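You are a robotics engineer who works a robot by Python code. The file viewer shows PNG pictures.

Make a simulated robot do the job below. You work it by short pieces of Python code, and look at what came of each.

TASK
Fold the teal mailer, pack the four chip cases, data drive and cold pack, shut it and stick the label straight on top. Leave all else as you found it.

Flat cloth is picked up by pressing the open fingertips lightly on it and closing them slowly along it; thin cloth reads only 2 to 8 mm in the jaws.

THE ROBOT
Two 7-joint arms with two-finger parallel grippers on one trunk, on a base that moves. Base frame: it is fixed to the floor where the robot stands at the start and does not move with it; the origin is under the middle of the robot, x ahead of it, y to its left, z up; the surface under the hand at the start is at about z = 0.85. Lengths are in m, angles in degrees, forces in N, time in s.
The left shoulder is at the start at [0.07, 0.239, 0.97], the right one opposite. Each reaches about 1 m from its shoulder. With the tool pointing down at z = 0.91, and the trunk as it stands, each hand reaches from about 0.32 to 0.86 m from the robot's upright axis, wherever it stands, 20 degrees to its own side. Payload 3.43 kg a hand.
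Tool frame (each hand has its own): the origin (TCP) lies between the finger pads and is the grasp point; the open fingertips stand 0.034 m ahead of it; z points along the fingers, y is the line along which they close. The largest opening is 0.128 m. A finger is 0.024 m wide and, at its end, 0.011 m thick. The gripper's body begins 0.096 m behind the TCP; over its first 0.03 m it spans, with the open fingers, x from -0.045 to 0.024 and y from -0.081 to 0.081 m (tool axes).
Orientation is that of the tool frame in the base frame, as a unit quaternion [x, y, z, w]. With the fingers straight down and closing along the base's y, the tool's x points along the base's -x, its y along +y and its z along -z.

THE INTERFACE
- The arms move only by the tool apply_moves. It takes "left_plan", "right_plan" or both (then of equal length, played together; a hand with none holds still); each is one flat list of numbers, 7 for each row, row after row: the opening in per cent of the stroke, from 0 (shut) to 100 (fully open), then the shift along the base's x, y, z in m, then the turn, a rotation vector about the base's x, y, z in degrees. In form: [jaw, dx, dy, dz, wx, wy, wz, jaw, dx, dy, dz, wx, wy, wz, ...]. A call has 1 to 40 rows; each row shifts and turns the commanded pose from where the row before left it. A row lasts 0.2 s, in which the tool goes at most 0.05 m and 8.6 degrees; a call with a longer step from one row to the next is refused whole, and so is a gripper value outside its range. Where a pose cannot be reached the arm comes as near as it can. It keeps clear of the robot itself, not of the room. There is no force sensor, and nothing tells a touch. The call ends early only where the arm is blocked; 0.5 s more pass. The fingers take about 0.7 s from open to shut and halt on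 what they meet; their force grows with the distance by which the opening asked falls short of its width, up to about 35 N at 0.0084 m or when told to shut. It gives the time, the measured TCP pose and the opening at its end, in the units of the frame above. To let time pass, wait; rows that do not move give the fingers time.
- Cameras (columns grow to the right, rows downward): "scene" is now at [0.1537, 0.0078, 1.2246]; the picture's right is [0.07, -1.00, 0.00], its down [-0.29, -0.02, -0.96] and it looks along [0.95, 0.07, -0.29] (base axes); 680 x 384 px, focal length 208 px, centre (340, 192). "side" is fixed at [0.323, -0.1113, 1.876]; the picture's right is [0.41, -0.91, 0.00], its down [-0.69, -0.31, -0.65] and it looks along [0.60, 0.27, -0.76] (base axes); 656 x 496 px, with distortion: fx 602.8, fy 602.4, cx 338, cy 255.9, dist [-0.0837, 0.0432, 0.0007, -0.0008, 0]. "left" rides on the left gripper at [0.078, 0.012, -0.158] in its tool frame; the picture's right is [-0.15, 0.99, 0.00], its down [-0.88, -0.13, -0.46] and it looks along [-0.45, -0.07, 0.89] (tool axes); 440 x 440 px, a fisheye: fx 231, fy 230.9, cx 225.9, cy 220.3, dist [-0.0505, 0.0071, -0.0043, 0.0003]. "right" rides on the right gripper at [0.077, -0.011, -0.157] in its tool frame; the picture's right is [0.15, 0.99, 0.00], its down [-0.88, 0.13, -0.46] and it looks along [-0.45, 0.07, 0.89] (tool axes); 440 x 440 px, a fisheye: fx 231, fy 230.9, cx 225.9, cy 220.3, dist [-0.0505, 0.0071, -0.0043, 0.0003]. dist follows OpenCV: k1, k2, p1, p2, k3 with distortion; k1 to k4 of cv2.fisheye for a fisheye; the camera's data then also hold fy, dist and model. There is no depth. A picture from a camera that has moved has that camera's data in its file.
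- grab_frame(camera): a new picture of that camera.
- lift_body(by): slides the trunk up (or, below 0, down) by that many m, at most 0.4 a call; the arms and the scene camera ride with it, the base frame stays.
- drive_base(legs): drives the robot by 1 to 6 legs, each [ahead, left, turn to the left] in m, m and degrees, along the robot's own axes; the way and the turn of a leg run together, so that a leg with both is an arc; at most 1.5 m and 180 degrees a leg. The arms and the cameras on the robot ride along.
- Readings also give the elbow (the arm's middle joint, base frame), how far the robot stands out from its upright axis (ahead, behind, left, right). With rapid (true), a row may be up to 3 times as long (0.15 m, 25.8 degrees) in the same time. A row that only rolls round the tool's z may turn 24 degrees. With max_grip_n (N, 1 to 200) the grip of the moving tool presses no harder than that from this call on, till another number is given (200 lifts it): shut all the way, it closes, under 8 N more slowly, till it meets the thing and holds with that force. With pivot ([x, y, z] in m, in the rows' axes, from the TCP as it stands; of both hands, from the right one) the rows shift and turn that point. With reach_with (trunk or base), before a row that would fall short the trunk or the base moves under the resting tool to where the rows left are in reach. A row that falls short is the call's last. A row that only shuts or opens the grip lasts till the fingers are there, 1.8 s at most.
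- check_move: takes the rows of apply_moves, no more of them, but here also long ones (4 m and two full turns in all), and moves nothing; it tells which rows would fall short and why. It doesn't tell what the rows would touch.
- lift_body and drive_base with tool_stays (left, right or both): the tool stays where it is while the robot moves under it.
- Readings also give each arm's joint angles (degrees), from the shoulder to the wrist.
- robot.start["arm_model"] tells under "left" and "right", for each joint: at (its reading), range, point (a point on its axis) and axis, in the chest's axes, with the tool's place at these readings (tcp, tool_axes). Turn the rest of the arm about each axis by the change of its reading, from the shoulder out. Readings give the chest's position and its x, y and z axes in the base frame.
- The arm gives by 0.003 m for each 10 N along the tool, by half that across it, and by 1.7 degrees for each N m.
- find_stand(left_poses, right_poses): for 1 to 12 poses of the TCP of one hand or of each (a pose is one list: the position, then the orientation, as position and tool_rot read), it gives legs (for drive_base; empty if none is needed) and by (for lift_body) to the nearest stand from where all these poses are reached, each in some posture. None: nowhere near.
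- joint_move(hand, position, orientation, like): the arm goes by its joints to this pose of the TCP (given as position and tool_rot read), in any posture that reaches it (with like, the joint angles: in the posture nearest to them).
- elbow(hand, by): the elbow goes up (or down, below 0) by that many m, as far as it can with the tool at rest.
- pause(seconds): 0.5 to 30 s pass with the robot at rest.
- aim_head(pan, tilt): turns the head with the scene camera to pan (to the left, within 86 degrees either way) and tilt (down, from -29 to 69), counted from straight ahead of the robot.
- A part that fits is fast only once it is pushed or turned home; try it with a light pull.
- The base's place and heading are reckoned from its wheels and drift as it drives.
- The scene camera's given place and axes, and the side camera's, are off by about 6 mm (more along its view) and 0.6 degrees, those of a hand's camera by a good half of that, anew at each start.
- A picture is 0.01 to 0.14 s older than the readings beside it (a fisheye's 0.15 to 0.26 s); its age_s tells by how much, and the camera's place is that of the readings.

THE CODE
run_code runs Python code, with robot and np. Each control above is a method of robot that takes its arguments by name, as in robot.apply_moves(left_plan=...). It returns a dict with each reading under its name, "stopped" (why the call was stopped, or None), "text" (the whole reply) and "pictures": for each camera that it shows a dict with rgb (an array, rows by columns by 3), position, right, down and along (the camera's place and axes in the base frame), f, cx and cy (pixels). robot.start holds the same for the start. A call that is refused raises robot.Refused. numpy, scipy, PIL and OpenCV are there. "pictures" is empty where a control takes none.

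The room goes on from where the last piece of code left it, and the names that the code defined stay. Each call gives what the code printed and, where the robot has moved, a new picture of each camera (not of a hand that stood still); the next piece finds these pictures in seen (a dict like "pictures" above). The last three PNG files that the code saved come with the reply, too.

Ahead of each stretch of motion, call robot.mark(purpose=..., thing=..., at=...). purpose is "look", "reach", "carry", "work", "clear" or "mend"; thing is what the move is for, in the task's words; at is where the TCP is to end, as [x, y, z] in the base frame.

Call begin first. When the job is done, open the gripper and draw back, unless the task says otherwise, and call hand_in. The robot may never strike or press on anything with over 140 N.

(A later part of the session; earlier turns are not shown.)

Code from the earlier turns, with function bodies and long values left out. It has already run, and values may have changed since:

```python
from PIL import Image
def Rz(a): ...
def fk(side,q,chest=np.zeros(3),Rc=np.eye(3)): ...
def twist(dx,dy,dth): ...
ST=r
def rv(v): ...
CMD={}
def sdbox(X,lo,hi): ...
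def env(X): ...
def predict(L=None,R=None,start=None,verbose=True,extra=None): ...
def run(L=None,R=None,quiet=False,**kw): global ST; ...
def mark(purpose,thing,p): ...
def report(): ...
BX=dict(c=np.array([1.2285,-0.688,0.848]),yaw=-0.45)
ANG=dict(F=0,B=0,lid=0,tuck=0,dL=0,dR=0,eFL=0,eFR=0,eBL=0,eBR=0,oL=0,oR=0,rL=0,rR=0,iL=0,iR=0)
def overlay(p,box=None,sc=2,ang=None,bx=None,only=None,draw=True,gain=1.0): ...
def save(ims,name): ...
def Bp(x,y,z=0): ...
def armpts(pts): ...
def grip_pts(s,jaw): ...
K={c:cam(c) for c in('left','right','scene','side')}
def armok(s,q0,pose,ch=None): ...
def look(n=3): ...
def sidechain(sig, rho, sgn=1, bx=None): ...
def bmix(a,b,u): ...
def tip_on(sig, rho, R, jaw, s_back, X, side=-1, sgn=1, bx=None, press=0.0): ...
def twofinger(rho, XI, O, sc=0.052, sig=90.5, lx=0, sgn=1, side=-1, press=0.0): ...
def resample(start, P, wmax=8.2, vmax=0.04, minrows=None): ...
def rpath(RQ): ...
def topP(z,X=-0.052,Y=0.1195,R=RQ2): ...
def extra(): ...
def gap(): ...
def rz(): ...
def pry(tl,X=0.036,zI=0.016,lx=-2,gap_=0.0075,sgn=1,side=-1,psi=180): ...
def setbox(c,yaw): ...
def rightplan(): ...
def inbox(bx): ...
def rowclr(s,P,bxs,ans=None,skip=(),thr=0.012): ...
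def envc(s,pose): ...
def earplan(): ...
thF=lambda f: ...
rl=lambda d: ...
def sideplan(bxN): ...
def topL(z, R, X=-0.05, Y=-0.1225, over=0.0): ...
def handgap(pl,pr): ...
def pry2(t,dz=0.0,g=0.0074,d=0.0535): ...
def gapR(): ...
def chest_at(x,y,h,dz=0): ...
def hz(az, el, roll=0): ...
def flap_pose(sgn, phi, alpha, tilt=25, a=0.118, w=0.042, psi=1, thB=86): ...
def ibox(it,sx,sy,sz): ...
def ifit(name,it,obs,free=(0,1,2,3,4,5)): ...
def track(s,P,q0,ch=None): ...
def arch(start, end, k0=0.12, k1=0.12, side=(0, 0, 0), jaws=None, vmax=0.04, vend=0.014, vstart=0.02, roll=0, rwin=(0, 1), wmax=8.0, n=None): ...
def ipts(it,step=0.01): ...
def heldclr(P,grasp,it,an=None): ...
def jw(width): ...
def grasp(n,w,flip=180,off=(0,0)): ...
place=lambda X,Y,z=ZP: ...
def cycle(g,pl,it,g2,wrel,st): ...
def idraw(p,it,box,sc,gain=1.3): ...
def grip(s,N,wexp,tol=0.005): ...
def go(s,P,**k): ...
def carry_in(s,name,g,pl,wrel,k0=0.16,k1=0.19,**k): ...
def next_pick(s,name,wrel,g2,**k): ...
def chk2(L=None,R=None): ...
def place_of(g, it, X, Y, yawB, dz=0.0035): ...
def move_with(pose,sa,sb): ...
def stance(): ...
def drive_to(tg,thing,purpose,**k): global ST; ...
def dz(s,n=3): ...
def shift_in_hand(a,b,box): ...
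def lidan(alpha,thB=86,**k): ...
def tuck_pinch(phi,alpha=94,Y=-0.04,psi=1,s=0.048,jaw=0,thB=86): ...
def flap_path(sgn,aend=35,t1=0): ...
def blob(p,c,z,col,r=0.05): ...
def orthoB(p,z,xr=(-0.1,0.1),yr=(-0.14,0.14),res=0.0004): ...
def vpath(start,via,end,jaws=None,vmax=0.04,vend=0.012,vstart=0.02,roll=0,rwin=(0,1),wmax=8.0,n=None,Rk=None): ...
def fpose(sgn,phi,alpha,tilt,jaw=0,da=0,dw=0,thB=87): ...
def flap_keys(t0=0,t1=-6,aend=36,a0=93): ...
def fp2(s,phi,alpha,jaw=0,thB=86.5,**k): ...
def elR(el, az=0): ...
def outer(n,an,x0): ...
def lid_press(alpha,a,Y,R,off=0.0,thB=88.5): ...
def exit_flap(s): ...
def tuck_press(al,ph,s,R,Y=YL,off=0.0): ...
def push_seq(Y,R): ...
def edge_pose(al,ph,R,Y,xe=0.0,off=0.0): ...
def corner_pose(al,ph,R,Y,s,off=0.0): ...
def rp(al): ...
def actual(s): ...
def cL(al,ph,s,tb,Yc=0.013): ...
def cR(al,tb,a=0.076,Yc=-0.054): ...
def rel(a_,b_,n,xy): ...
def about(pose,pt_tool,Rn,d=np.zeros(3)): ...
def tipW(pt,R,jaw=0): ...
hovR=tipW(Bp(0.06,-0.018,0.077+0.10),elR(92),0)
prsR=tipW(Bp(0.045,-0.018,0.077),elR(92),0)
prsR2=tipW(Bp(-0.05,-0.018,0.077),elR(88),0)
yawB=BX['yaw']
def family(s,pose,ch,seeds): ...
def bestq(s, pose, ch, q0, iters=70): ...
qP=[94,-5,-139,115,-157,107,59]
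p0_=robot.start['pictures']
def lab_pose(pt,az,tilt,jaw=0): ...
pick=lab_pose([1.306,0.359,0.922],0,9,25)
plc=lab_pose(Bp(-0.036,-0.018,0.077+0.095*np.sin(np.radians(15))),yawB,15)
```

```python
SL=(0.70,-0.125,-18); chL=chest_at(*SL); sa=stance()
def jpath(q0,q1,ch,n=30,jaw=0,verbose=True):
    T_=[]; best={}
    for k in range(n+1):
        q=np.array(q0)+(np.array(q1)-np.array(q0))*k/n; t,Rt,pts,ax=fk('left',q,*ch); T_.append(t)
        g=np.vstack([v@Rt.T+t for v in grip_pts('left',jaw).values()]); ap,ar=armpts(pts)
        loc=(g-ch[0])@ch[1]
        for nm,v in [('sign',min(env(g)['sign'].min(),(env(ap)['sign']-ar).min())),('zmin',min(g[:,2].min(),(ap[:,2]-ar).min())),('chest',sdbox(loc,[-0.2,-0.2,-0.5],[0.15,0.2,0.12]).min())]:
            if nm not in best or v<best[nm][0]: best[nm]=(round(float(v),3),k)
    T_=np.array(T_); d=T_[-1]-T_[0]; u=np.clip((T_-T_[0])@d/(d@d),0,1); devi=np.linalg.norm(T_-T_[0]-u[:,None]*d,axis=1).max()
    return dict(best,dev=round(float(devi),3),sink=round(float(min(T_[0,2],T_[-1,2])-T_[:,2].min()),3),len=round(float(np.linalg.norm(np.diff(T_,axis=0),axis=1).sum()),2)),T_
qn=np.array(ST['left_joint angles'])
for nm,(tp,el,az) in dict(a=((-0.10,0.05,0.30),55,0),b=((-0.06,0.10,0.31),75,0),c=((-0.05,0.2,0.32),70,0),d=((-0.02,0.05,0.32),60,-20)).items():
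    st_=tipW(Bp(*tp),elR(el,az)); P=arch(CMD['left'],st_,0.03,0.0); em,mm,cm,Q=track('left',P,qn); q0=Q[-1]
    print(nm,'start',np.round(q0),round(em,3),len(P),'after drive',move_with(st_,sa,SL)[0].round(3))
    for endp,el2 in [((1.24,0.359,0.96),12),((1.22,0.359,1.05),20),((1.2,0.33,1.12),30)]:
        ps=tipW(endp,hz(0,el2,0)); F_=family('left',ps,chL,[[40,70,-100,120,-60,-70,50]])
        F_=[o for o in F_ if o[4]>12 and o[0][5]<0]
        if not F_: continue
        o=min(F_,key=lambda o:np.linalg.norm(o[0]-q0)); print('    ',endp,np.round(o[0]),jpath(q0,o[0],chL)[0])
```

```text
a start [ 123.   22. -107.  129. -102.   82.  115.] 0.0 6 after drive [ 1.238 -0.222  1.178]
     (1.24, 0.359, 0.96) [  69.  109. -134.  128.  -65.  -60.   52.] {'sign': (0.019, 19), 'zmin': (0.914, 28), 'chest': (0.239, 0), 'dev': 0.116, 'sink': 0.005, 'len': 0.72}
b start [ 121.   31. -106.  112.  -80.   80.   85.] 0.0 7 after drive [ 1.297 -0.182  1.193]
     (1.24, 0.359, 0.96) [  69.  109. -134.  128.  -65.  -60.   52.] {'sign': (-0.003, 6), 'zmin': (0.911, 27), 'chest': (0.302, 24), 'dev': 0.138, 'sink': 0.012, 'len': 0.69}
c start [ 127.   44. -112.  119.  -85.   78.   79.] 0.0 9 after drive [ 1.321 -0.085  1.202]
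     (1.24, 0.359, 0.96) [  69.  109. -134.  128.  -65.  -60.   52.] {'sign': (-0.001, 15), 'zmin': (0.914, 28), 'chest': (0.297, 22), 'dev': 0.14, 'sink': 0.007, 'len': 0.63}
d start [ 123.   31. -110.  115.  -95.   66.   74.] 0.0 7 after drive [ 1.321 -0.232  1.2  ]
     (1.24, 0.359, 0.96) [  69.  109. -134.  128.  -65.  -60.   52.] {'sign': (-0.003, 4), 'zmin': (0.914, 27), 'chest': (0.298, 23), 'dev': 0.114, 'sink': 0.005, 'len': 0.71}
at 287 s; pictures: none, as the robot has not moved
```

```python
ends=[]
for endp,el2 in [((1.24,0.359,0.945),10),((1.21,0.359,0.95),10),((1.22,0.39,0.97),12)]:
    ps=tipW(endp,hz(0,el2,0)); F_=[o for o in family('left',ps,chL,[[40,70,-100,120,-60,-70,50]]) if o[4]>8 and o[0][5]<0]
    for o in F_[::max(1,len(F_)//4)]: ends.append((endp,el2,o[0])); print(endp,np.round(o[0]),o[1].round(2))
res=[]
for tp,el,az in [((-0.13,0.015,0.20),55,0),((-0.13,0.015,0.30),55,0),((-0.13,0.015,0.36),50,0),((-0.10,0.0,0.38),40,0),((-0.16,0.0,0.25),65,0),((-0.19,0.0,0.22),75,0),((-0.19,0.04,0.30),70,0),((-0.08,0.05,0.40),45,-15),((-0.06,0.1,0.42),45,-15)]:
    st_=tipW(Bp(*tp),elR(el,az)); P=arch(CMD['left'],st_,0.03,0.0); em,mm,cm,Q=track('left',P,qn); q0=Q[-1]
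    print(tp,el,az,np.round(q0),round(em,3),round(mm),move_with(st_,sa,SL)[0].round(3))
    rr=[(jpath(q0,e[2],chL,20)[0],e) for e in ends]; rr.sort(key=lambda r:-r[0]['sign'][0])
    for r,e in rr[:2]: print('      ',e[0],np.round(e[2]),r)
```

```text
(1.24, 0.359, 0.945) [  67.  104. -137.  126.  -68.  -68.   55.] [0.88 0.51 1.28]
(1.24, 0.359, 0.945) [  35.   99. -112.  126.  -66.  -76.   59.] [0.93 0.5  1.3 ]
(1.24, 0.359, 0.945) [  4.  99. -85. 126. -65. -82.  62.] [0.97 0.49 1.3 ]
(1.24, 0.359, 0.945) [-28. 101. -58. 126. -63. -88.  65.] [1.   0.48 1.31]
(1.21, 0.359, 0.95) [  64.  106. -138.  128.  -71.  -70.   56.] [0.87 0.51 1.29]
(1.21, 0.359, 0.95) [  33.  100. -114.  128.  -69.  -81.   60.] [0.93 0.5  1.3 ]
(1.21, 0.359, 0.95) [  1.  99. -88. 128. -68. -87.  62.] [0.97 0.49 1.31]
(1.21, 0.359, 0.95) [-31. 101. -61. 128. -66. -93.  65.] [1.01 0.48 1.31]
(1.22, 0.39, 0.97) [ 107.  139. -138.  127.  -58.  -18.   29.] [0.65 0.45 1.16]
(1.22, 0.39, 0.97) [  63.  113. -130.  127.  -71.  -59.   59.] [0.83 0.51 1.32]
(1.22, 0.39, 0.97) [  21.  106. -103.  127.  -68.  -76.   66.] [0.93 0.5  1.35]
(1.22, 0.39, 0.97) [-20. 106. -71. 127. -65. -89.  71.] [1.   0.47 1.35]
(-0.13, 0.015, 0.2) 55 0 [ 113.   13. -112.  132. -113.   84.  130.] 0.0 12 [ 1.202 -0.252  1.078]
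       (1.21, 0.359, 0.95) [-31. 101. -61. 128. -66. -93.  65.] {'sign': (0.035, 13), 'zmin': (0.83, 14), 'chest': (0.126, 13), 'dev': 0.195, 'sink': 0.077, 'len': 0.91}
       (1.21, 0.359, 0.95) [  1.  99. -88. 128. -68. -87.  62.] {'sign': (0.033, 14), 'zmin': (0.846, 16), 'chest': (0.143, 13), 'dev': 0.182, 'sink': 0.065, 'len': 0.87}
(-0.13, 0.015, 0.3) 55 0 [ 122.   16. -104.  129. -100.   84.  120.] 0.0 14 [ 1.202 -0.252  1.178]
       (1.22, 0.39, 0.97) [ 107.  139. -138.  127.  -58.  -18.   29.] {'sign': (0.055, 7), 'zmin': (0.93, 20), 'chest': (0.214, 0), 'dev': 0.109, 'sink': 0.0, 'len': 0.72}
       (1.21, 0.359, 0.95) [  64.  106. -138.  128.  -71.  -70.   56.] {'sign': (0.015, 13), 'zmin': (0.893, 18), 'chest': (0.214, 0), 'dev': 0.132, 'sink': 0.012, 'len': 0.76}
(-0.13, 0.015, 0.36) 50 0 [ 128.   17. -101.  129.  -97.   87.  119.] 0.0 14 [ 1.2   -0.251  1.237]
       (1.22, 0.39, 0.97) [ 107.  139. -138.  127.  -58.  -18.   29.] {'sign': (0.066, 10), 'zmin': (0.93, 20), 'chest': (0.199, 0), 'dev': 0.116, 'sink': 0.0, 'len': 0.74}
       (1.21, 0.359, 0.95) [  64.  106. -138.  128.  -71.  -70.   56.] {'sign': (0.013, 13), 'zmin': (0.896, 18), 'chest': (0.199, 0), 'dev': 0.153, 'sink': 0.008, 'len': 0.8}
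(-0.1, 0.0, 0.38) 40 0 [ 129.   14. -103.  128. -106.   90.  122.] 0.0 14 [ 1.222 -0.271  1.252]
       (1.22, 0.39, 0.97) [ 107.  139. -138.  127.  -58.  -18.   29.] {'sign': (0.051, 6), 'zmin': (0.93, 20), 'chest': (0.206, 0), 'dev': 0.107, 'sink': 0.0, 'len': 0.76}
       (1.21, 0.359, 0.95) [  64.  106. -138.  128.  -71.  -70.   56.] {'sign': (0.013, 13), 'zmin': (0.895, 18), 'chest': (0.206, 0), 'dev': 0.161, 'sink': 0.009, 'len': 0.82}
(-0.16, 0.0, 0.25) 65 0 [ 117.   15. -104.  127.  -95.   81.  120.] 0.0 16 [ 1.175 -0.262  1.131]
       (1.22, 0.39, 0.97) [ 107.  139. -138.  127.  -58.  -18.   29.] {'sign': (0.048, 7), 'zmin': (0.93, 20), 'chest': (0.219, 0), 'dev': 0.124, 'sink': 0.0, 'len': 0.73}
       (1.21, 0.359, 0.95) [  64.  106. -138.  128.  -71.  -70.   56.] {'sign': (0.01, 13), 'zmin': (0.89, 18), 'chest': (0.219, 0), 'dev': 0.127, 'sink': 0.016, 'len': 0.75}
(-0.19, 0.0, 0.22) 75 0 [ 113.   16. -103.  126.  -89.   78.  117.] 0.0 17 [ 1.151 -0.258  1.103]
       (1.22, 0.39, 0.97) [ 107.  139. -138.  127.  -58.  -18.   29.] {'sign': (0.047, 9), 'zmin': (0.93, 20), 'chest': (0.224, 0), 'dev': 0.137, 'sink': 0.0, 'len': 0.73}
       (1.21, 0.359, 0.95) [  64.  106. -138.  128.  -71.  -70.   56.] {'sign': (0.005, 13), 'zmin': (0.889, 18), 'chest': (0.224, 0), 'dev': 0.132, 'sink': 0.02, 'len': 0.73}
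(-0.19, 0.04, 0.3) 70 0 [122.  22. -99. 130. -83.  82. 114.] 0.0 13 [ 1.155 -0.218  1.182]
       (1.22, 0.39, 0.97) [ 107.  139. -138.  127.  -58.  -18.   29.] {'sign': (0.075, 11), 'zmin': (0.93, 20), 'chest': (0.201, 0), 'dev': 0.133, 'sink': 0.0, 'len': 0.71}
       (1.22, 0.39, 0.97) [  63.  113. -130.  127.  -71.  -59.   59.] {'sign': (0.015, 13), 'zmin': (0.916, 18), 'chest': (0.201, 0), 'dev': 0.156, 'sink': 0.016, 'len': 0.77}
(-0.08, 0.05, 0.4) 45 -15 [ 132.   31. -105.  131. -104.   74.   97.] 0.0 11 [ 1.255 -0.219  1.275]
       (1.22, 0.39, 0.97) [ 107.  139. -138.  127.  -58.  -18.   29.] {'sign': (0.067, 8), 'zmin': (0.93, 20), 'chest': (0.231, 0), 'dev': 0.095, 'sink': 0.0, 'len': 0.72}
       (1.21, 0.359, 0.95) [  64.  106. -138.  128.  -71.  -70.   56.] {'sign': (0.021, 12), 'zmin': (0.9, 19), 'chest': (0.231, 0), 'dev': 0.144, 'sink': 0.004, 'len': 0.77}
(-0.06, 0.1, 0.42) 45 -15 [ 134.   39. -107.  130. -102.   72.   88.] 0.0 11 [ 1.283 -0.174  1.295]
       (1.22, 0.39, 0.97) [ 107.  139. -138.  127.  -58.  -18.   29.] {'sign': (0.072, 8), 'zmin': (0.93, 20), 'chest': (0.246, 0), 'dev': 0.085, 'sink': 0.0, 'len': 0.68}
       (1.22, 0.39, 0.97) [  63.  113. -130.  127.  -71.  -59.   59.] {'sign': (0.022, 11), 'zmin': (0.923, 18), 'chest': (0.246, 0), 'dev': 0.149, 'sink': 0.006, 'len': 0.76}
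at 287 s; pictures: none, as the robot has not moved
```

```python
def elW(el,az):
    e=np.radians(el); z=np.array([np.cos(e),0,-np.sin(e)]); x=np.array([np.sin(e),0,np.cos(e)]); return Rz(np.radians(az))@np.stack([x,np.cross(z,x),z],1)
def lab_env(X): return dict(disp=sdbox(X,[1.283,0.30,0.8],[1.425,0.42,0.925]))
ends=[]
for endp,el2 in [((1.24,0.359,0.945),10),((1.23,0.365,0.96),12)]:
    ps=tipW(endp,hz(0,el2,0)); F_=[o for o in family('left',ps,chL,[[40,70,-100,120,-60,-70,50]]) if o[4]>8 and o[0][5]<0]
    for o in F_[::max(1,len(F_)//3)][:3]: ends.append((endp,el2,o[0])); print(endp,np.round(o[0]),o[1].round(2))
for tp,el,az,ro in [((1.2,0.15,1.18),65,0,0),((1.2,0.25,1.18),65,10,0),((1.25,0.25,1.18),55,15,0),((1.22,0.33,1.18),65,20,0),((1.27,0.33,1.18),50,25,0),((1.27,0.33,1.18),50,25,-45),((1.3,0.36,1.18),45,20,-45),((1.2,0.25,1.18),65,10,-45),((1.2,0.25,1.18),65,10,45)]:
    stn=tipW(tp,elW(el,az)@Rz(np.radians(ro))); st_=move_with(stn,SL,sa); P=arch(CMD['left'],st_,0.16,0.0); em,mm,cm,Q=track('left',P,qn); q0=Q[-1]
    print(tp,el,az,ro,np.round(q0),round(em,3),round(mm),st_[0].round(3),len(P),min(min(envc('left',p_).values(),default=1) for p_ in P))
    rr=[(jpath(q0,e[2],chL,20)[0],e) for e in ends]; rr.sort(key=lambda r:-r[0]['sign'][0])
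    for r,e in [rr[0],rr[-1]]: print('      ',e[0],np.round(e[2]),r)
```

```text
(1.24, 0.359, 0.945) [  67.  104. -137.  126.  -68.  -68.   55.] [0.88 0.51 1.28]
(1.24, 0.359, 0.945) [  26.   99. -104.  126.  -66.  -78.   60.] [0.94 0.5  1.3 ]
(1.24, 0.359, 0.945) [-14.  99. -69. 126. -64. -85.  63.] [0.99 0.48 1.31]
(1.23, 0.365, 0.96) [  77.  113. -139.  128.  -67.  -55.   51.] [0.82 0.51 1.28]
(1.23, 0.365, 0.96) [  31.  103. -108.  128.  -66.  -74.   60.] [0.92 0.5  1.32]
(1.23, 0.365, 0.96) [-14. 103. -72. 128. -64. -85.  65.] [0.99 0.48 1.33]
(1.2, 0.15, 1.18) 65 0 0 [126.  84. -89. 144. -81. 103.  77.] 0.03 0 [ 1.356 -0.105  1.211] 14 0.029
       (1.23, 0.365, 0.96) [  77.  113. -139.  128.  -67.  -55.   51.] {'sign': (0.095, 14), 'zmin': (0.92, 20), 'chest': (0.2, 0), 'dev': 0.171, 'sink': 0.0, 'len': 0.56}
       (1.24, 0.359, 0.945) [-14.  99. -69. 126. -64. -85.  63.] {'sign': (0.059, 13), 'zmin': (0.897, 19), 'chest': (0.2, 0), 'dev': 0.214, 'sink': 0.005, 'len': 0.65}
(1.2, 0.25, 1.18) 65 10 0 [126.  97. -86. 142. -86. 110.  69.] 0.035 0 [ 1.396 -0.016  1.211] 17 0.021
       (1.23, 0.365, 0.96) [  77.  113. -139.  128.  -67.  -55.   51.] {'sign': (0.108, 14), 'zmin': (0.92, 20), 'chest': (0.244, 0), 'dev': 0.199, 'sink': 0.0, 'len': 0.53}
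       (1.24, 0.359, 0.945) [-14.  99. -69. 126. -64. -85.  63.] {'sign': (0.071, 14), 'zmin': (0.9, 20), 'chest': (0.244, 0), 'dev': 0.231, 'sink': 0.002, 'len': 0.6}
(1.25, 0.25, 1.18) 55 15 0 [ 120.   95.  -87.  143. -100.  105.   74.] 0.032 0 [ 1.437 -0.037  1.208] 17 0.039
       (1.23, 0.365, 0.96) [  77.  113. -139.  128.  -67.  -55.   51.] {'sign': (0.108, 13), 'zmin': (0.92, 20), 'chest': (0.249, 0), 'dev': 0.199, 'sink': 0.0, 'len': 0.51}
       (1.24, 0.359, 0.945) [-14.  99. -69. 126. -64. -85.  63.] {'sign': (0.074, 14), 'zmin': (0.9, 20), 'chest': (0.249, 0), 'dev': 0.234, 'sink': 0.002, 'len': 0.59}
(1.22, 0.33, 1.18) 65 20 0 [123. 103. -85. 133. -93. 112.  62.] 0.028 0 [1.447 0.047 1.211] 18 0.022
       (1.23, 0.365, 0.96) [  77.  113. -139.  128.  -67.  -55.   51.] {'sign': (0.108, 13), 'zmin': (0.92, 20), 'chest': (0.31, 0), 'dev': 0.203, 'sink': 0.0, 'len': 0.49}
       (1.24, 0.359, 0.945) [-14.  99. -69. 126. -64. -85.  63.] {'sign': (0.071, 13), 'zmin': (0.9, 20), 'chest': (0.31, 0), 'dev': 0.231, 'sink': 0.001, 'len': 0.56}
(1.27, 0.33, 1.18) 50 25 0 [ 116.  102.  -86.  139. -111.  104.   70.] 0.032 0 [1.485 0.025 1.206] 18 0.04
       (1.23, 0.365, 0.96) [  77.  113. -139.  128.  -67.  -55.   51.] {'sign': (0.112, 13), 'zmin': (0.92, 20), 'chest': (0.297, 11), 'dev': 0.207, 'sink': 0.0, 'len': 0.49}
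       (1.24, 0.359, 0.945) [-14.  99. -69. 126. -64. -85.  63.] {'sign': (0.08, 13), 'zmin': (0.9, 20), 'chest': (0.296, 14), 'dev': 0.237, 'sink': 0.0, 'len': 0.56}
(1.27, 0.33, 1.18) 50 25 -45 [ 116.  102.  -86.  139. -111.  104.  115.] 0.032 0 [1.485 0.025 1.206] 18 0.038
       (1.23, 0.365, 0.96) [  77.  113. -139.  128.  -67.  -55.   51.] {'sign': (0.113, 13), 'zmin': (0.92, 20), 'chest': (0.297, 12), 'dev': 0.206, 'sink': 0.0, 'len': 0.49}
       (1.24, 0.359, 0.945) [-14.  99. -69. 126. -64. -85.  63.] {'sign': (0.08, 13), 'zmin': (0.9, 20), 'chest': (0.292, 13), 'dev': 0.237, 'sink': 0.0, 'len': 0.56}
(1.3, 0.36, 1.18) 45 20 -45 [ 113.  107.  -87.  135. -117.   92.  105.] 0.034 0 [1.522 0.042 1.204] 19 0.042
       (1.23, 0.365, 0.96) [  77.  113. -139.  128.  -67.  -55.   51.] {'sign': (0.116, 12), 'zmin': (0.92, 20), 'chest': (0.31, 14), 'dev': 0.191, 'sink': 0.0, 'len': 0.47}
       (1.24, 0.359, 0.945) [-14.  99. -69. 126. -64. -85.  63.] {'sign': (0.084, 13), 'zmin': (0.9, 20), 'chest': (0.306, 14), 'dev': 0.221, 'sink': 0.0, 'len': 0.54}
(1.2, 0.25, 1.18) 65 10 -45 [126.  97. -86. 142. -86. 110. 114.] 0.035 0 [ 1.396 -0.016  1.211] 17 0.02
       (1.23, 0.365, 0.96) [  77.  113. -139.  128.  -67.  -55.   51.] {'sign': (0.108, 14), 'zmin': (0.92, 20), 'chest': (0.256, 0), 'dev': 0.199, 'sink': 0.0, 'len': 0.53}
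       (1.24, 0.359, 0.945) [-14.  99. -69. 126. -64. -85.  63.] {'sign': (0.071, 14), 'zmin': (0.9, 20), 'chest': (0.256, 0), 'dev': 0.231, 'sink': 0.002, 'len': 0.6}
(1.2, 0.25, 1.18) 65 10 45 [126.  97. -86. 142. -86. 110.  24.] 0.035 0 [ 1.396 -0.016  1.211] 17 0.02
       (1.23, 0.365, 0.96) [  77.  113. -139.  128.  -67.  -55.   51.] {'sign': (0.108, 14), 'zmin': (0.92, 20), 'chest': (0.236, 0), 'dev': 0.199, 'sink': 0.0, 'len': 0.53}
       (1.24, 0.359, 0.945) [-14.  99. -69. 126. -64. -85.  63.] {'sign': (0.071, 14), 'zmin': (0.9, 20), 'chest': (0.236, 2), 'dev': 0.231, 'sink': 0.002, 'len': 0.6}
at 287 s; pictures: none, as the robot has not moved
```

```python
def q_at(P,q=None,s='left',ch=None): return track(s,P,qn if q is None else q,ch)
for SL in [(0.66,-0.06,15),(0.62,-0.04,10),(0.66,-0.08,2)]:
    chL=chest_at(*SL); print('==',SL); ends=[]
    for endp,el2 in [((1.235,0.359,0.95),11)]:
        ps=tipW(endp,hz(0,el2,0)); F_=[o for o in family('left',ps,chL,[[50,40,-90,115,-40,-80,30]]) if o[4]>8 and o[0][5]<0 and o[1][2]>0.93]
        for o in F_[::max(1,len(F_)//5)]: ends.append((endp,el2,o[0])); print(endp,np.round(o[0]),o[1].round(2))
    for tp,el,az in [((-0.13,0.015,0.30),55,0),((-0.10,0.0,0.32),40,0),((-0.19,0.0,0.30),70,0),((-0.10,0.08,0.32),55,-20)]:
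        st_=tipW(Bp(*tp),elR(el,az)); P=arch(CMD['left'],st_,0.03,0.0); em,mm,cm,Q=q_at(P); q0=Q[-1]
        print(tp,el,az,np.round(q0),round(em,3),round(mm),move_with(st_,sa,SL)[0].round(3))
        for e in ends: print('      ',np.round(e[2]),jpath(q0,e[2],chL,20)[0])
```

```text
7.  57. -56. 119. -27. -43.  -4.] {'sign': (0.17, 18), 'zmin': (0.907, 20), 'chest': (0.214, 0), 'dev': 0.173, 'sink': 0.0, 'len': 0.8}
       [ 45.  61. -81. 119. -32. -50.  11.] {'sign': (0.16, 17), 'zmin': (0.907, 20), 'chest': (0.214, 0), 'dev': 0.153, 'sink': 0.0, 'len': 0.72}
       [  66.   60. -107.  119.  -36.  -57.   24.] {'sign': (0.153, 17), 'zmin': (0.907, 20), 'chest': (0.214, 0), 'dev': 0.141, 'sink': 0.0, 'len': 0.66}
       [  84.   54. -133.  119.  -37.  -65.   37.] {'sign': (0.145, 16), 'zmin': (0.907, 20), 'chest': (0.214, 0), 'dev': 0.141, 'sink': 0.0, 'len': 0.62}
(-0.1, 0.0, 0.32) 40 0 [ 124.   11. -108.  131. -113.   90.  129.] 0.0 13 [1.15  0.077 1.192]
       [  5.  38. -19. 119.  -2. -36. -50.] {'sign': (0.186, 19), 'zmin': (0.865, 20), 'chest': (0.142, 7), 'dev': 0.271, 'sink': 0.0, 'len': 1.14}
       [ 13.  49. -35. 119. -16. -38. -25.] {'sign': (0.177, 18), 'zmin': (0.907, 20), 'chest': (0.182, 7), 'dev': 0.235, 'sink': 0.0, 'len': 0.98}
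       [ 27.  57. -56. 119. -27. -43.  -4.] {'sign': (0.169, 18), 'zmin': (0.907, 20), 'chest': (0.207, 0), 'dev': 0.208, 'sink': 0.0, 'len': 0.86}
       [ 45.  61. -81. 119. -32. -50.  11.] {'sign': (0.159, 17), 'zmin': (0.907, 20), 'chest': (0.207, 0), 'dev': 0.191, 'sink': 0.0, 'len': 0.78}
       [  66.   60. -107.  119.  -36.  -57.   24.] {'sign': (0.152, 17), 'zmin': (0.907, 20), 'chest': (0.207, 0), 'dev': 0.183, 'sink': 0.0, 'len': 0.71}
       [  84.   54. -133.  119.  -37.  -65.   37.] {'sign': (0.145, 16), 'zmin': (0.907, 20), 'chest': (0.207, 0), 'dev': 0.183, 'sink': 0.0, 'len': 0.67}
(-0.19, 0.0, 0.3) 70 0 [121.  16. -97. 126. -83.  83. 115.] 0.0 16 [1.078 0.054 1.182]
       [  5.  38. -19. 119.  -2. -36. -50.] {'sign': (0.186, 18), 'zmin': (0.865, 20), 'chest': (0.151, 6), 'dev': 0.2, 'sink': 0.0, 'len': 1.02}
       [ 13.  49. -35. 119. -16. -38. -25.] {'sign': (0.177, 18), 'zmin': (0.907, 20), 'chest': (0.187, 6), 'dev': 0.16, 'sink': 0.0, 'len': 0.88}
       [ 27.  57. -56. 119. -27. -43.  -4.] {'sign': (0.168, 17), 'zmin': (0.907, 20), 'chest': (0.206, 0), 'dev': 0.129, 'sink': 0.0, 'len': 0.77}
       [ 45.  61. -81. 119. -32. -50.  11.] {'sign': (0.158, 17), 'zmin': (0.907, 20), 'chest': (0.206, 0), 'dev': 0.11, 'sink': 0.0, 'len': 0.69}
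       [  66.   60. -107.  119.  -36.  -57.   24.] {'sign': (0.149, 16), 'zmin': (0.907, 20), 'chest': (0.206, 0), 'dev': 0.108, 'sink': 0.0, 'len': 0.64}
       [  84.   54. -133.  119.  -37.  -65.   37.] {'sign': (0.14, 16), 'zmin': (0.907, 20), 'chest': (0.206, 0), 'dev': 0.114, 'sink': 0.0, 'len': 0.61}
(-0.1, 0.08, 0.32) 55 -20 [ 127.   35. -110.  134. -103.   69.   90.] 0.0 10 [1.131 0.162 1.198]
       [  5.  38. -19. 119.  -2. -36. -50.] {'sign': (0.19, 19), 'zmin': (0.865, 20), 'chest': (0.207, 6), 'dev': 0.236, 'sink': 0.0, 'len': 0.95}
       [ 13.  49. -35. 119. -16. -38. -25.] {'sign': (0.184, 18), 'zmin': (0.907, 20), 'chest': (0.231, 5), 'dev': 0.197, 'sink': 0.0, 'len': 0.81}
       [ 27.  57. -56. 119. -27. -43.  -4.] {'sign': (0.179, 18), 'zmin': (0.907, 20), 'chest': (0.234, 0), 'dev': 0.167, 'sink': 0.0, 'len': 0.7}
       [ 45.  61. -81. 119. -32. -50.  11.] {'sign': (0.175, 18), 'zmin': (0.907, 20), 'chest': (0.234, 0), 'dev': 0.147, 'sink': 0.0, 'len': 0.63}
       [  66.   60. -107.  119.  -36.  -57.   24.] {'sign': (0.171, 18), 'zmin': (0.907, 20), 'chest': (0.234, 0), 'dev': 0.137, 'sink': 0.0, 'len': 0.58}
       [  84.   54. -133.  119.  -37.  -65.   37.] {'sign': (0.164, 16), 'zmin': (0.907, 20), 'chest': (0.234, 0), 'dev': 0.137, 'sink': 0.0, 'len': 0.55}
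== (0.66, -0.08, 2)
(1.235, 0.359, 0.95) [-16.  37.   7. 125.  11. -30. -63.] [0.64 0.42 0.93]
(1.235, 0.359, 0.95) [-16.  51.  -5. 125. -15. -31. -27.] [0.66 0.49 1.  ]
(1.235, 0.359, 0.95) [ -8.  67. -25. 125. -35. -39.   5.] [0.7  0.55 1.09]
(1.235, 0.359, 0.95) [ 17.  76. -58. 125. -43. -49.  21.] [0.75 0.57 1.15]
(1.235, 0.359, 0.95) [ 47.  78. -94. 125. -45. -55.  29.] [0.79 0.58 1.19]
(1.235, 0.359, 0.95) [  78.   75. -129.  125.  -46.  -61.   37.] [0.83 0.57 1.22]
(-0.13, 0.015, 0.3) 55 0 [ 122.   16. -104.  129. -100.   84.  120.] 0.0 14 [ 1.175 -0.027  1.178]
       [-16.  37.   7. 125.  11. -30. -63.] {'sign': (0.166, 18), 'zmin': (0.85, 17), 'chest': (0.13, 6), 'dev': 0.257, 'sink': 0.0, 'len': 1.18}
       [-16.  51.  -5. 125. -15. -31. -27.] {'sign': (0.154, 17), 'zmin': (0.901, 16), 'chest': (0.179, 6), 'dev': 0.206, 'sink': 0.0, 'len': 0.99}
       [ -8.  67. -25. 125. -35. -39.   5.] {'sign': (0.137, 16), 'zmin': (0.907, 20), 'chest': (0.214, 0), 'dev': 0.167, 'sink': 0.0, 'len': 0.83}
       [ 17.  76. -58. 125. -43. -49.  21.] {'sign': (0.123, 15), 'zmin': (0.907, 20), 'chest': (0.214, 0), 'dev': 0.144, 'sink': 0.0, 'len': 0.74}
       [ 47.  78. -94. 125. -45. -55.  29.] {'sign': (0.115, 15), 'zmin': (0.907, 20), 'chest': (0.214, 0), 'dev': 0.129, 'sink': 0.0, 'len': 0.67}
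       [  78.   75. -129.  125.  -46.  -61.   37.] {'sign': (0.112, 15), 'zmin': (0.907, 20), 'chest': (0.214, 0), 'dev': 0.121, 'sink': 0.0, 'len': 0.61}
(-0.1, 0.0, 0.32) 40 0 [ 124.   11. -108.  131. -113.   90.  129.] 0.0 13 [ 1.201 -0.038  1.192]
       [-16.  37.   7. 125.  11. -30. -63.] {'sign': (0.16, 1), 'zmin': (0.847, 17), 'chest': (0.113, 7), 'dev': 0.286, 'sink': 0.0, 'len': 1.25}
       [-16.  51.  -5. 125. -15. -31. -27.] {'sign': (0.154, 17), 'zmin': (0.896, 16), 'chest': (0.165, 7), 'dev': 0.241, 'sink': 0.0, 'len': 1.06}
       [ -8.  67. -25. 125. -35. -39.   5.] {'sign': (0.137, 16), 'zmin': (0.907, 20), 'chest': (0.207, 0), 'dev': 0.204, 'sink': 0.0, 'len': 0.89}
       [ 17.  76. -58. 125. -43. -49.  21.] {'sign': (0.123, 16), 'zmin': (0.907, 20), 'chest': (0.207, 0), 'dev': 0.186, 'sink': 0.0, 'len': 0.79}
       [ 47.  78. -94. 125. -45. -55.  29.] {'sign': (0.116, 16), 'zmin': (0.907, 20), 'chest': (0.207, 0), 'dev': 0.175, 'sink': 0.0, 'len': 0.73}
       [  78.   75. -129.  125.  -46.  -61.   37.] {'sign': (0.114, 15), 'zmin': (0.907, 20), 'chest': (0.207, 0), 'dev': 0.162, 'sink': 0.0, 'len': 0.66}
(-0.19, 0.0, 0.3) 70 0 [121.  16. -97. 126. -83.  83. 115.] 0.0 16 [ 1.126 -0.051  1.182]
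       [-16.  37.   7. 125.  11. -30. -63.] {'sign': (0.166, 18), 'zmin': (0.85, 17), 'chest': (0.125, 6), 'dev': 0.214, 'sink': 0.0, 'len': 1.13}
       [-16.  51.  -5. 125. -15. -31. -27.] {'sign': (0.153, 17), 'zmin': (0.901, 16), 'chest': (0.171, 5), 'dev': 0.162, 'sink': 0.0, 'len': 0.95}
       [ -8.  67. -25. 125. -35. -39.   5.] {'sign': (0.134, 16), 'zmin': (0.907, 20), 'chest': (0.206, 0), 'dev': 0.12, 'sink': 0.0, 'len': 0.8}
       [ 17.  76. -58. 125. -43. -49.  21.] {'sign': (0.118, 15), 'zmin': (0.907, 20), 'chest': (0.206, 0), 'dev': 0.097, 'sink': 0.0, 'len': 0.72}
       [ 47.  78. -94. 125. -45. -55.  29.] {'sign': (0.109, 15), 'zmin': (0.907, 20), 'chest': (0.206, 0), 'dev': 0.096, 'sink': 0.0, 'len': 0.66}
       [  78.   75. -129.  125.  -46.  -61.   37.] {'sign': (0.105, 15), 'zmin': (0.907, 20), 'chest': (0.206, 0), 'dev': 0.098, 'sink': 0.0, 'len': 0.61}
(-0.1, 0.08, 0.32) 55 -20 [ 127.   35. -110.  134. -103.   69.   90.] 0.0 10 [1.194 0.049 1.198]
       [-16.  37.   7. 125.  11. -30. -63.] {'sign': (0.167, 18), 'zmin': (0.859, 18), 'chest': (0.187, 6), 'dev': 0.249, 'sink': 0.0, 'len': 1.08}
       [-16.  51.  -5. 125. -15. -31. -27.] {'sign': (0.16, 17), 'zmin': (0.907, 20), 'chest': (0.218, 5), 'dev': 0.201, 'sink': 0.0, 'len': 0.89}
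       [ -8.  67. -25. 125. -35. -39.   5.] {'sign': (0.149, 16), 'zmin': (0.907, 20), 'chest': (0.234, 0), 'dev': 0.16, 'sink': 0.0, 'len': 0.73}
       [ 17.  76. -58. 125. -43. -49.  21.] {'sign': (0.14, 15), 'zmin': (0.907, 20), 'chest': (0.234, 0), 'dev': 0.136, 'sink': 0.0, 'len': 0.64}
       [ 47.  78. -94. 125. -45. -55.  29.] {'sign': (0.134, 15), 'zmin': (0.907, 20), 'chest': (0.234, 0), 'dev': 0.123, 'sink': 0.0, 'len': 0.59}
       [  78.   75. -129.  125.  -46.  -61.   37.] {'sign': (0.132, 15), 'zmin': (0.907, 20), 'chest': (0.234, 0), 'dev': 0.114, 'sink': 0.0, 'len': 0.55}
at 287 s; pictures: none, as the robot has not moved
```

```python
def lab_pts(pose,droop=0):
    # sample points of the label in the hand (pinched 22 mm deep)
    p,R,_=pose; t=p+R[:,2]*0.034; d=R[:,2]*np.cos(np.radians(droop))-np.array([0,0,1.])*np.sin(np.radians(droop)); 
    return np.array([t+d*a+R[:,0]*b for a in (0,0.05,0.095) for b in (-0.039,0,0.039)])
for SL in [(0.665,-0.125,-14),(0.65,-0.11,-12)]:
    chL=chest_at(*SL); print('==',SL); ends=[]
    endp,el2=(1.225,0.359,0.95),11
    ps=tipW(endp,hz(0,el2,0)); F_=[o for o in family('left',ps,chL,[[50,90,-110,120,-60,-70,55]]) if o[4]>8 and o[0][5]<0 and o[1][2]>0.93]
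    for o in F_[::max(1,len(F_)//4)]: ends.append((endp,el2,o[0])); print(endp,np.round(o[0]),o[1].round(2))
    for tp,el,az in [((-0.15,0.015,0.27),60,0),((-0.19,0.02,0.30),68,0),((-0.14,0.06,0.32),62,-10)]:
        st_=tipW(Bp(*tp),elR(el,az)); P=arch(CMD['left'],st_,0.03,0.0); em,mm,cm,Q=q_at(P); q0=Q[-1]
        print(tp,el,az,np.round(q0),round(em,3),round(mm),move_with(st_,sa,SL)[0].round(3))
        for e in ends: print('      ',np.round(e[2]),jpath(q0,e[2],chL,20)[0])
    pick=lab_pose([1.306,0.359,0.922],0,9,0); up=lab_pose([1.296,0.359,0.96],0,9,0); abv=lab_pose(Bp(-0.036,-0.018,0.077+0.06),yawB,15)
    for e in ends[:3]:
        P=[pick,up]+vpath(up,[np.array([1.30,0.33,1.08]),np.array([1.35,0.15,1.19]),np.array([1.35,-0.12,1.20]),np.array([1.31,-0.40,1.15]),np.array([1.283,-0.55,1.05])],abv)+[plc]
        em,mm,cm,Q=track('left',P,e[2],chL); print(' carry',len(P),round(em,3),round(mm),round(cm,3),np.round(Q[len(Q)//3]),np.round(Q[-1]),fk('left',Q[-1],*chL)[2][3].round(2),min(min(envc('left',p_).values(),default=1) for p_ in P))
    for nm,ps in [('hov',tipW(Bp(0.05,-0.018,0.077+0.10),elR(82))),('prs',tipW(Bp(0.045,-0.018,0.077),elR(82)))]:
        q,e,c,m=armok('right',ST['right_joint angles'],ps,chL); k=min(c,key=c.get); print('    R',nm,np.round(q),round(e,3),round(m),k,round(c[k],3))
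```

```text
== (0.665, -0.125, -14)
(1.225, 0.359, 0.95) [  79.  103. -138.  125.  -62.  -58.   49.] [0.81 0.52 1.26]
(1.225, 0.359, 0.95) [  47.   98. -113.  125.  -61.  -65.   53.] [0.86 0.52 1.28]
(1.225, 0.359, 0.95) [ 16.  98. -85. 125. -61. -70.  56.] [0.88 0.51 1.3 ]
(1.225, 0.359, 0.95) [-15.  99. -58. 125. -60. -75.  59.] [0.91 0.5  1.31]
(1.225, 0.359, 0.95) [-47. 106. -35. 125. -58. -85.  65.] [0.97 0.47 1.32]
(-0.15, 0.015, 0.27) 60 0 [ 120.   16. -104.  130.  -98.   83.  121.] 0.0 14 [ 1.157 -0.214  1.15 ]
       [  79.  103. -138.  125.  -62.  -58.   49.] {'sign': (0.048, 14), 'zmin': (0.907, 20), 'chest': (0.21, 0), 'dev': 0.103, 'sink': 0.0, 'len': 0.69}
       [  47.   98. -113.  125.  -61.  -65.   53.] {'sign': (0.039, 14), 'zmin': (0.896, 18), 'chest': (0.21, 0), 'dev': 0.116, 'sink': 0.011, 'len': 0.75}
       [ 16.  98. -85. 125. -61. -70.  56.] {'sign': (0.037, 14), 'zmin': (0.882, 17), 'chest': (0.21, 0), 'dev': 0.126, 'sink': 0.025, 'len': 0.8}
       [-15.  99. -58. 125. -60. -75.  59.] {'sign': (0.04, 13), 'zmin': (0.872, 17), 'chest': (0.21, 0), 'dev': 0.132, 'sink': 0.037, 'len': 0.83}
       [-47. 106. -35. 125. -58. -85.  65.] {'sign': (0.045, 12), 'zmin': (0.869, 14), 'chest': (0.2, 12), 'dev': 0.138, 'sink': 0.045, 'len': 0.85}
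(-0.19, 0.02, 0.3) 68 0 [122.  18. -98. 129. -85.  83. 117.] 0.0 14 [ 1.122 -0.206  1.182]
       [  79.  103. -138.  125.  -62.  -58.   49.] {'sign': (0.045, 14), 'zmin': (0.907, 20), 'chest': (0.196, 0), 'dev': 0.132, 'sink': 0.0, 'len': 0.71}
       [  47.   98. -113.  125.  -61.  -65.   53.] {'sign': (0.034, 14), 'zmin': (0.899, 18), 'chest': (0.196, 0), 'dev': 0.143, 'sink': 0.008, 'len': 0.76}
       [ 16.  98. -85. 125. -61. -70.  56.] {'sign': (0.032, 14), 'zmin': (0.885, 18), 'chest': (0.196, 0), 'dev': 0.15, 'sink': 0.022, 'len': 0.8}
       [-15.  99. -58. 125. -60. -75.  59.] {'sign': (0.034, 13), 'zmin': (0.876, 17), 'chest': (0.196, 0), 'dev': 0.15, 'sink': 0.032, 'len': 0.84}
       [-47. 106. -35. 125. -58. -85.  65.] {'sign': (0.039, 12), 'zmin': (0.875, 16), 'chest': (0.196, 0), 'dev': 0.149, 'sink': 0.039, 'len': 0.85}
(-0.14, 0.06, 0.32) 62 -10 [ 126.   28. -103.  132.  -92.   77.  101.] 0.0 11 [ 1.174 -0.168  1.201]
       [  79.  103. -138.  125.  -62.  -58.   49.] {'sign': (0.056, 14), 'zmin': (0.907, 20), 'chest': (0.222, 0), 'dev': 0.11, 'sink': 0.0, 'len': 0.67}
       [  47.   98. -113.  125.  -61.  -65.   53.] {'sign': (0.044, 14), 'zmin': (0.902, 19), 'chest': (0.222, 0), 'dev': 0.127, 'sink': 0.005, 'len': 0.72}
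       [ 16.  98. -85. 125. -61. -70.  56.] {'sign': (0.042, 14), 'zmin': (0.891, 18), 'chest': (0.222, 0), 'dev': 0.136, 'sink': 0.015, 'len': 0.76}
       [-15.  99. -58. 125. -60. -75.  59.] {'sign': (0.044, 13), 'zmin': (0.884, 17), 'chest': (0.222, 0), 'dev': 0.138, 'sink': 0.022, 'len': 0.79}
       [-47. 106. -35. 125. -58. -85.  65.] {'sign': (0.051, 12), 'zmin': (0.885, 16), 'chest': (0.222, 0), 'dev': 0.136, 'sink': 0.026, 'len': 0.79}
 carry 34 0.0 1 0.082 [ 85.  83. -90. 143.   7. -65.  -3.] [  68.  -10. -103.   79.   -8.  -70.    9.] [ 1.13 -0.1   1.11] 0.062
 carry 34 0.0 1 0.082 [ 61.  82. -63. 143.   9. -65.  -8.] [ 58.  -9. -90.  79. -16. -68.  -5.] [ 1.11 -0.09  1.05] 0.062
 carry 34 0.0 1 0.082 [ 29.  76. -26. 143.  13. -67. -19.] [ 47. -10. -76.  79. -24. -63. -18.] [ 1.06 -0.09  0.99] 0.062
    R hov [ 96.  32. -99.  63. -89.  82.  51.] 0.0 33 model 0.238
    R prs [  89.   32. -101.   63.  -92.   74.   53.] 0.0 41 model 0.186
== (0.65, -0.11, -12)
(1.225, 0.359, 0.95) [  81.   97. -138.  126.  -57.  -59.   45.] [0.82 0.54 1.25]
(1.225, 0.359, 0.95) [  45.   95. -106.  126.  -57.  -63.   48.] [0.84 0.53 1.27]
(1.225, 0.359, 0.95) [ 10.  95. -74. 126. -57. -66.  51.] [0.86 0.53 1.28]
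(1.225, 0.359, 0.95) [-25.  97. -42. 126. -57. -71.  54.] [0.89 0.52 1.29]
(-0.15, 0.015, 0.27) 60 0 [ 120.   16. -104.  130.  -98.   83.  121.] 0.0 14 [ 1.145 -0.182  1.15 ]
       [  81.   97. -138.  126.  -57.  -59.   45.] {'sign': (0.069, 14), 'zmin': (0.907, 20), 'chest': (0.21, 0), 'dev': 0.094, 'sink': 0.0, 'len': 0.67}
       [  45.   95. -106.  126.  -57.  -63.   48.] {'sign': (0.061, 14), 'zmin': (0.902, 19), 'chest': (0.21, 0), 'dev': 0.108, 'sink': 0.004, 'len': 0.73}
       [ 10.  95. -74. 126. -57. -66.  51.] {'sign': (0.061, 14), 'zmin': (0.89, 18), 'chest': (0.21, 0), 'dev': 0.122, 'sink': 0.014, 'len': 0.78}
       [-25.  97. -42. 126. -57. -71.  54.] {'sign': (0.067, 13), 'zmin': (0.885, 17), 'chest': (0.21, 0), 'dev': 0.132, 'sink': 0.021, 'len': 0.81}
(-0.19, 0.02, 0.3) 68 0 [122.  18. -98. 129. -85.  83. 117.] 0.0 14 [ 1.11  -0.175  1.182]
       [  81.   97. -138.  126.  -57.  -59.   45.] {'sign': (0.066, 14), 'zmin': (0.907, 20), 'chest': (0.196, 0), 'dev': 0.122, 'sink': 0.0, 'len': 0.69}
       [  45.   95. -106.  126.  -57.  -63.   48.] {'sign': (0.057, 14), 'zmin': (0.903, 19), 'chest': (0.196, 0), 'dev': 0.131, 'sink': 0.003, 'len': 0.74}
       [ 10.  95. -74. 126. -57. -66.  51.] {'sign': (0.057, 14), 'zmin': (0.894, 18), 'chest': (0.196, 0), 'dev': 0.133, 'sink': 0.011, 'len': 0.79}
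       [-25.  97. -42. 126. -57. -71.  54.] {'sign': (0.063, 13), 'zmin': (0.89, 17), 'chest': (0.196, 0), 'dev': 0.129, 'sink': 0.016, 'len': 0.81}
(-0.14, 0.06, 0.32) 62 -10 [ 126.   28. -103.  132.  -92.   77.  101.] 0.0 11 [ 1.16  -0.135  1.201]
       [  81.   97. -138.  126.  -57.  -59.   45.] {'sign': (0.077, 14), 'zmin': (0.907, 20), 'chest': (0.222, 0), 'dev': 0.101, 'sink': 0.0, 'len': 0.65}
       [  45.   95. -106.  126.  -57.  -63.   48.] {'sign': (0.067, 14), 'zmin': (0.906, 19), 'chest': (0.222, 0), 'dev': 0.115, 'sink': 0.0, 'len': 0.7}
       [ 10.  95. -74. 126. -57. -66.  51.] {'sign': (0.067, 14), 'zmin': (0.899, 18), 'chest': (0.222, 0), 'dev': 0.12, 'sink': 0.006, 'len': 0.74}
       [-25.  97. -42. 126. -57. -71.  54.] {'sign': (0.072, 13), 'zmin': (0.897, 18), 'chest': (0.222, 0), 'dev': 0.122, 'sink': 0.009, 'len': 0.76}
 carry 34 0.0 4 0.082 [  97.   76. -103.  140.    6.  -66.    0.] [  73.  -15. -110.   71.   -4.  -66.   14.] [ 1.11 -0.11  1.14] 0.062
 carry 34 0.0 4 0.082 [ 67.  75. -69. 140.  10. -67.  -9.] [ 60. -13. -93.  71. -14. -63.  -2.] [ 1.09 -0.09  1.07] 0.062
 carry 34 0.0 4 0.082 [ 38.  67. -32. 140.  14. -70. -25.] [ 49. -14. -77.  71. -24. -59. -17.] [ 1.04 -0.09  1.01] 0.062
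    R hov [ 96.  34. -99.  59. -88.  82.  48.] 0.0 33 model 0.236
    R prs [  89.   34. -101.   59.  -91.   74.   49.] 0.0 41 model 0.186
at 287 s; pictures: none, as the robot has not moved
```

```python
SL=(0.65,-0.11,-12); chL=chest_at(*SL)
stL=tipW(Bp(-0.14,0.06,0.32),elR(62,-10)); hovR=tipW(Bp(0.06,-0.10,0.077+0.10),elR(82))
PL=arch(CMD['left'],stL,0.04,0.0,vend=0.02); PR=arch(CMD['right'],hovR,0.04,0.0,n=len(PL))
print(len(PL),len(PR),rowclr('left',PL,BX,ANG,thr=0.02),rowclr('right',PR,BX,ANG,thr=0.012))
last=predict(PL,PR); t_=chk2(PL,PR); print(t_)
# the drive: left rides, right stays
qR=last['right'][1]; qL=last['left'][1]
for u in np.linspace(0,1,7):
    st=tuple(np.array(sa)+(np.array(SL)-np.array(sa))*u); ch=chest_at(*st)
    qR,e,c,m=armok('right',qR,hovR,ch); pl_=move_with(stL,sa,st); q_,e2,c2,m2=armok('left',qL,pl_,ch)
    print(np.round(st,2),np.round(qR),round(e,3),round(min(c.values()),3),'| left',envc('left',pl_),round(min(c2.values()),3))
```

```text
7 7 [] []
rows 7 close: {}
  left q [ 126.   28. -103.  132.  -92.   77.  101.] elbow [ 1.374 -0.118  1.49 ] ikerr 0.0
  right q [ 97.  15. -97.  73. -89.  81.  50.] elbow [ 0.951 -0.727  1.311] ikerr 0.0
every row is in reach
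[  0.8   -0.16 -42.1 ] [ 96.  15. -97.  71. -89.  81.  49.] 0.0 0.228 | left {} 0.241
[  0.78  -0.15 -37.08] [ 96.  19. -98.  70. -89.  81.  48.] 0.0 0.231 | left {} 0.273
[  0.75  -0.14 -32.07] [ 96.  23. -98.  68. -89.  81.  48.] 0.0 0.235 | left {} 0.296
[  0.73  -0.13 -27.05] [ 96.  28. -98.  67. -89.  82.  47.] 0.0 0.238 | left {} 0.302
[  0.7   -0.13 -22.03] [ 96.  32. -99.  65. -89.  82.  46.] 0.0 0.237 | left {} 0.314
[  0.68  -0.12 -17.02] [ 96.  37. -99.  63. -89.  82.  44.] 0.0 0.235 | left {} 0.334
[  0.65  -0.11 -12.  ] [ 96.  41. -99.  61. -89.  82.  42.] 0.0 0.233 | left {} 0.36
at 287 s; pictures: scene, side
```

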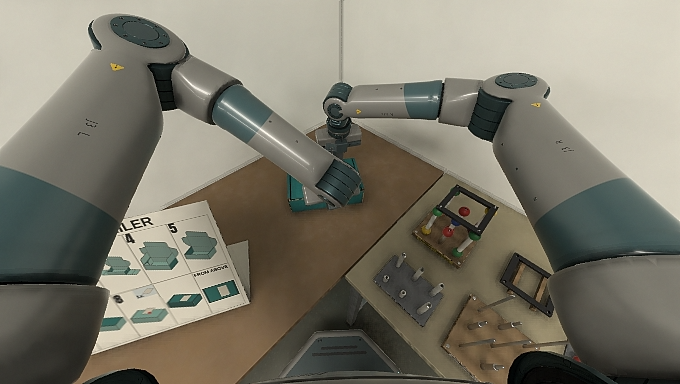

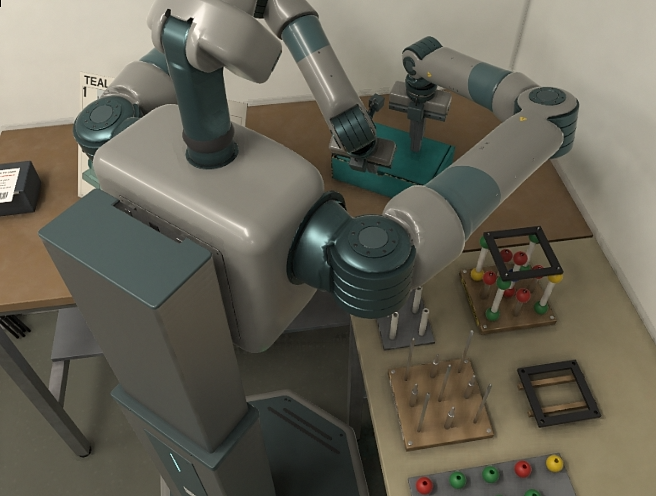

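```python
stL=(stL[0],stL[1],26)
PL=arch(CMD['left'],stL,0.04,0.0,vend=0.02,jaws=([0,0.3,1],[0,0,26])); PR=arch(CMD['right'],hovR,0.04,0.0,n=len(PL))
mark('clear','teal mailer',stL[0])
ok=run(PL,PR)
if ok:
    look(2); KBOX=dict(K)
    keepR=CMD['right']; sa=stance()
    d=Rz(-np.radians(sa[2]))@np.array([SL[0]-sa[0],SL[1]-sa[1],0]); leg=[float(x) for x in twist(d[0],d[1],SL[2]-sa[2])]
    mark('reach','label',move_with(CMD['left'],sa,SL)[0])
    ST=robot.drive_base(legs=[leg],tool_stays='right'); sb=stance(); print('leg',np.round(leg,3),'stopped',ST['stopped'],'t',ST['time'],'at',np.round(sb,3),extra())
    CMD['left']=move_with(CMD['left'],sa,sb); report()
    save([overlay(KBOX['scene'],(260,130,400,230),7,draw=False,gain=1.3),overlay(KBOX['side'],(310,100,470,210),6,draw=False,gain=1.3)],'a.png')
```

```text
t 288.6
  left p [ 1.231  -0.4381  1.2022] dev [ 2.  -3.1  1.7] cam [ 4.  -0.8  0.4] deg [-0.1  0.5 -0.1] open 0.0334 q [ 125   28 -102  132  -92   78  101] el [ 1.37 -0.12  1.49]
  right p [ 1.3135 -0.6899  1.0636] dev [ 2.1 -1.5  2.4] cam [ 2.4 -1.5  0.5] deg [-0.3 -0.1 -0.2] open 0.0 q [ 97  16 -97  74 -89  82  51] el [ 0.95 -0.72  1.31]
leg [-0.157 -0.026 30.1  ] stopped None t 293.3 at [  0.658  -0.111 -12.4  ] []
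  left p [ 1.1669 -0.1434  1.2011] dev [-0.3 -3.2  0.6] cam [ 0.2 -1.8 -0.6] deg [-0.1  0.2 -0. ] open 0.0334 q [ 125   28 -103  132  -92   78  101] el [1.13 0.21 1.49]
  right p [ 1.3135 -0.6963  1.0641] dev [ 2.1 -7.8  2.9] cam [ 2.4 -9.1 -0.5] deg [-0.1  0.  -0.3] open 0.0 q [ 96  43 -98  64 -90  83  44] el [ 0.95 -0.69  1.3 ]
at 293 s; pictures: scene, right, left, side, a.png
```

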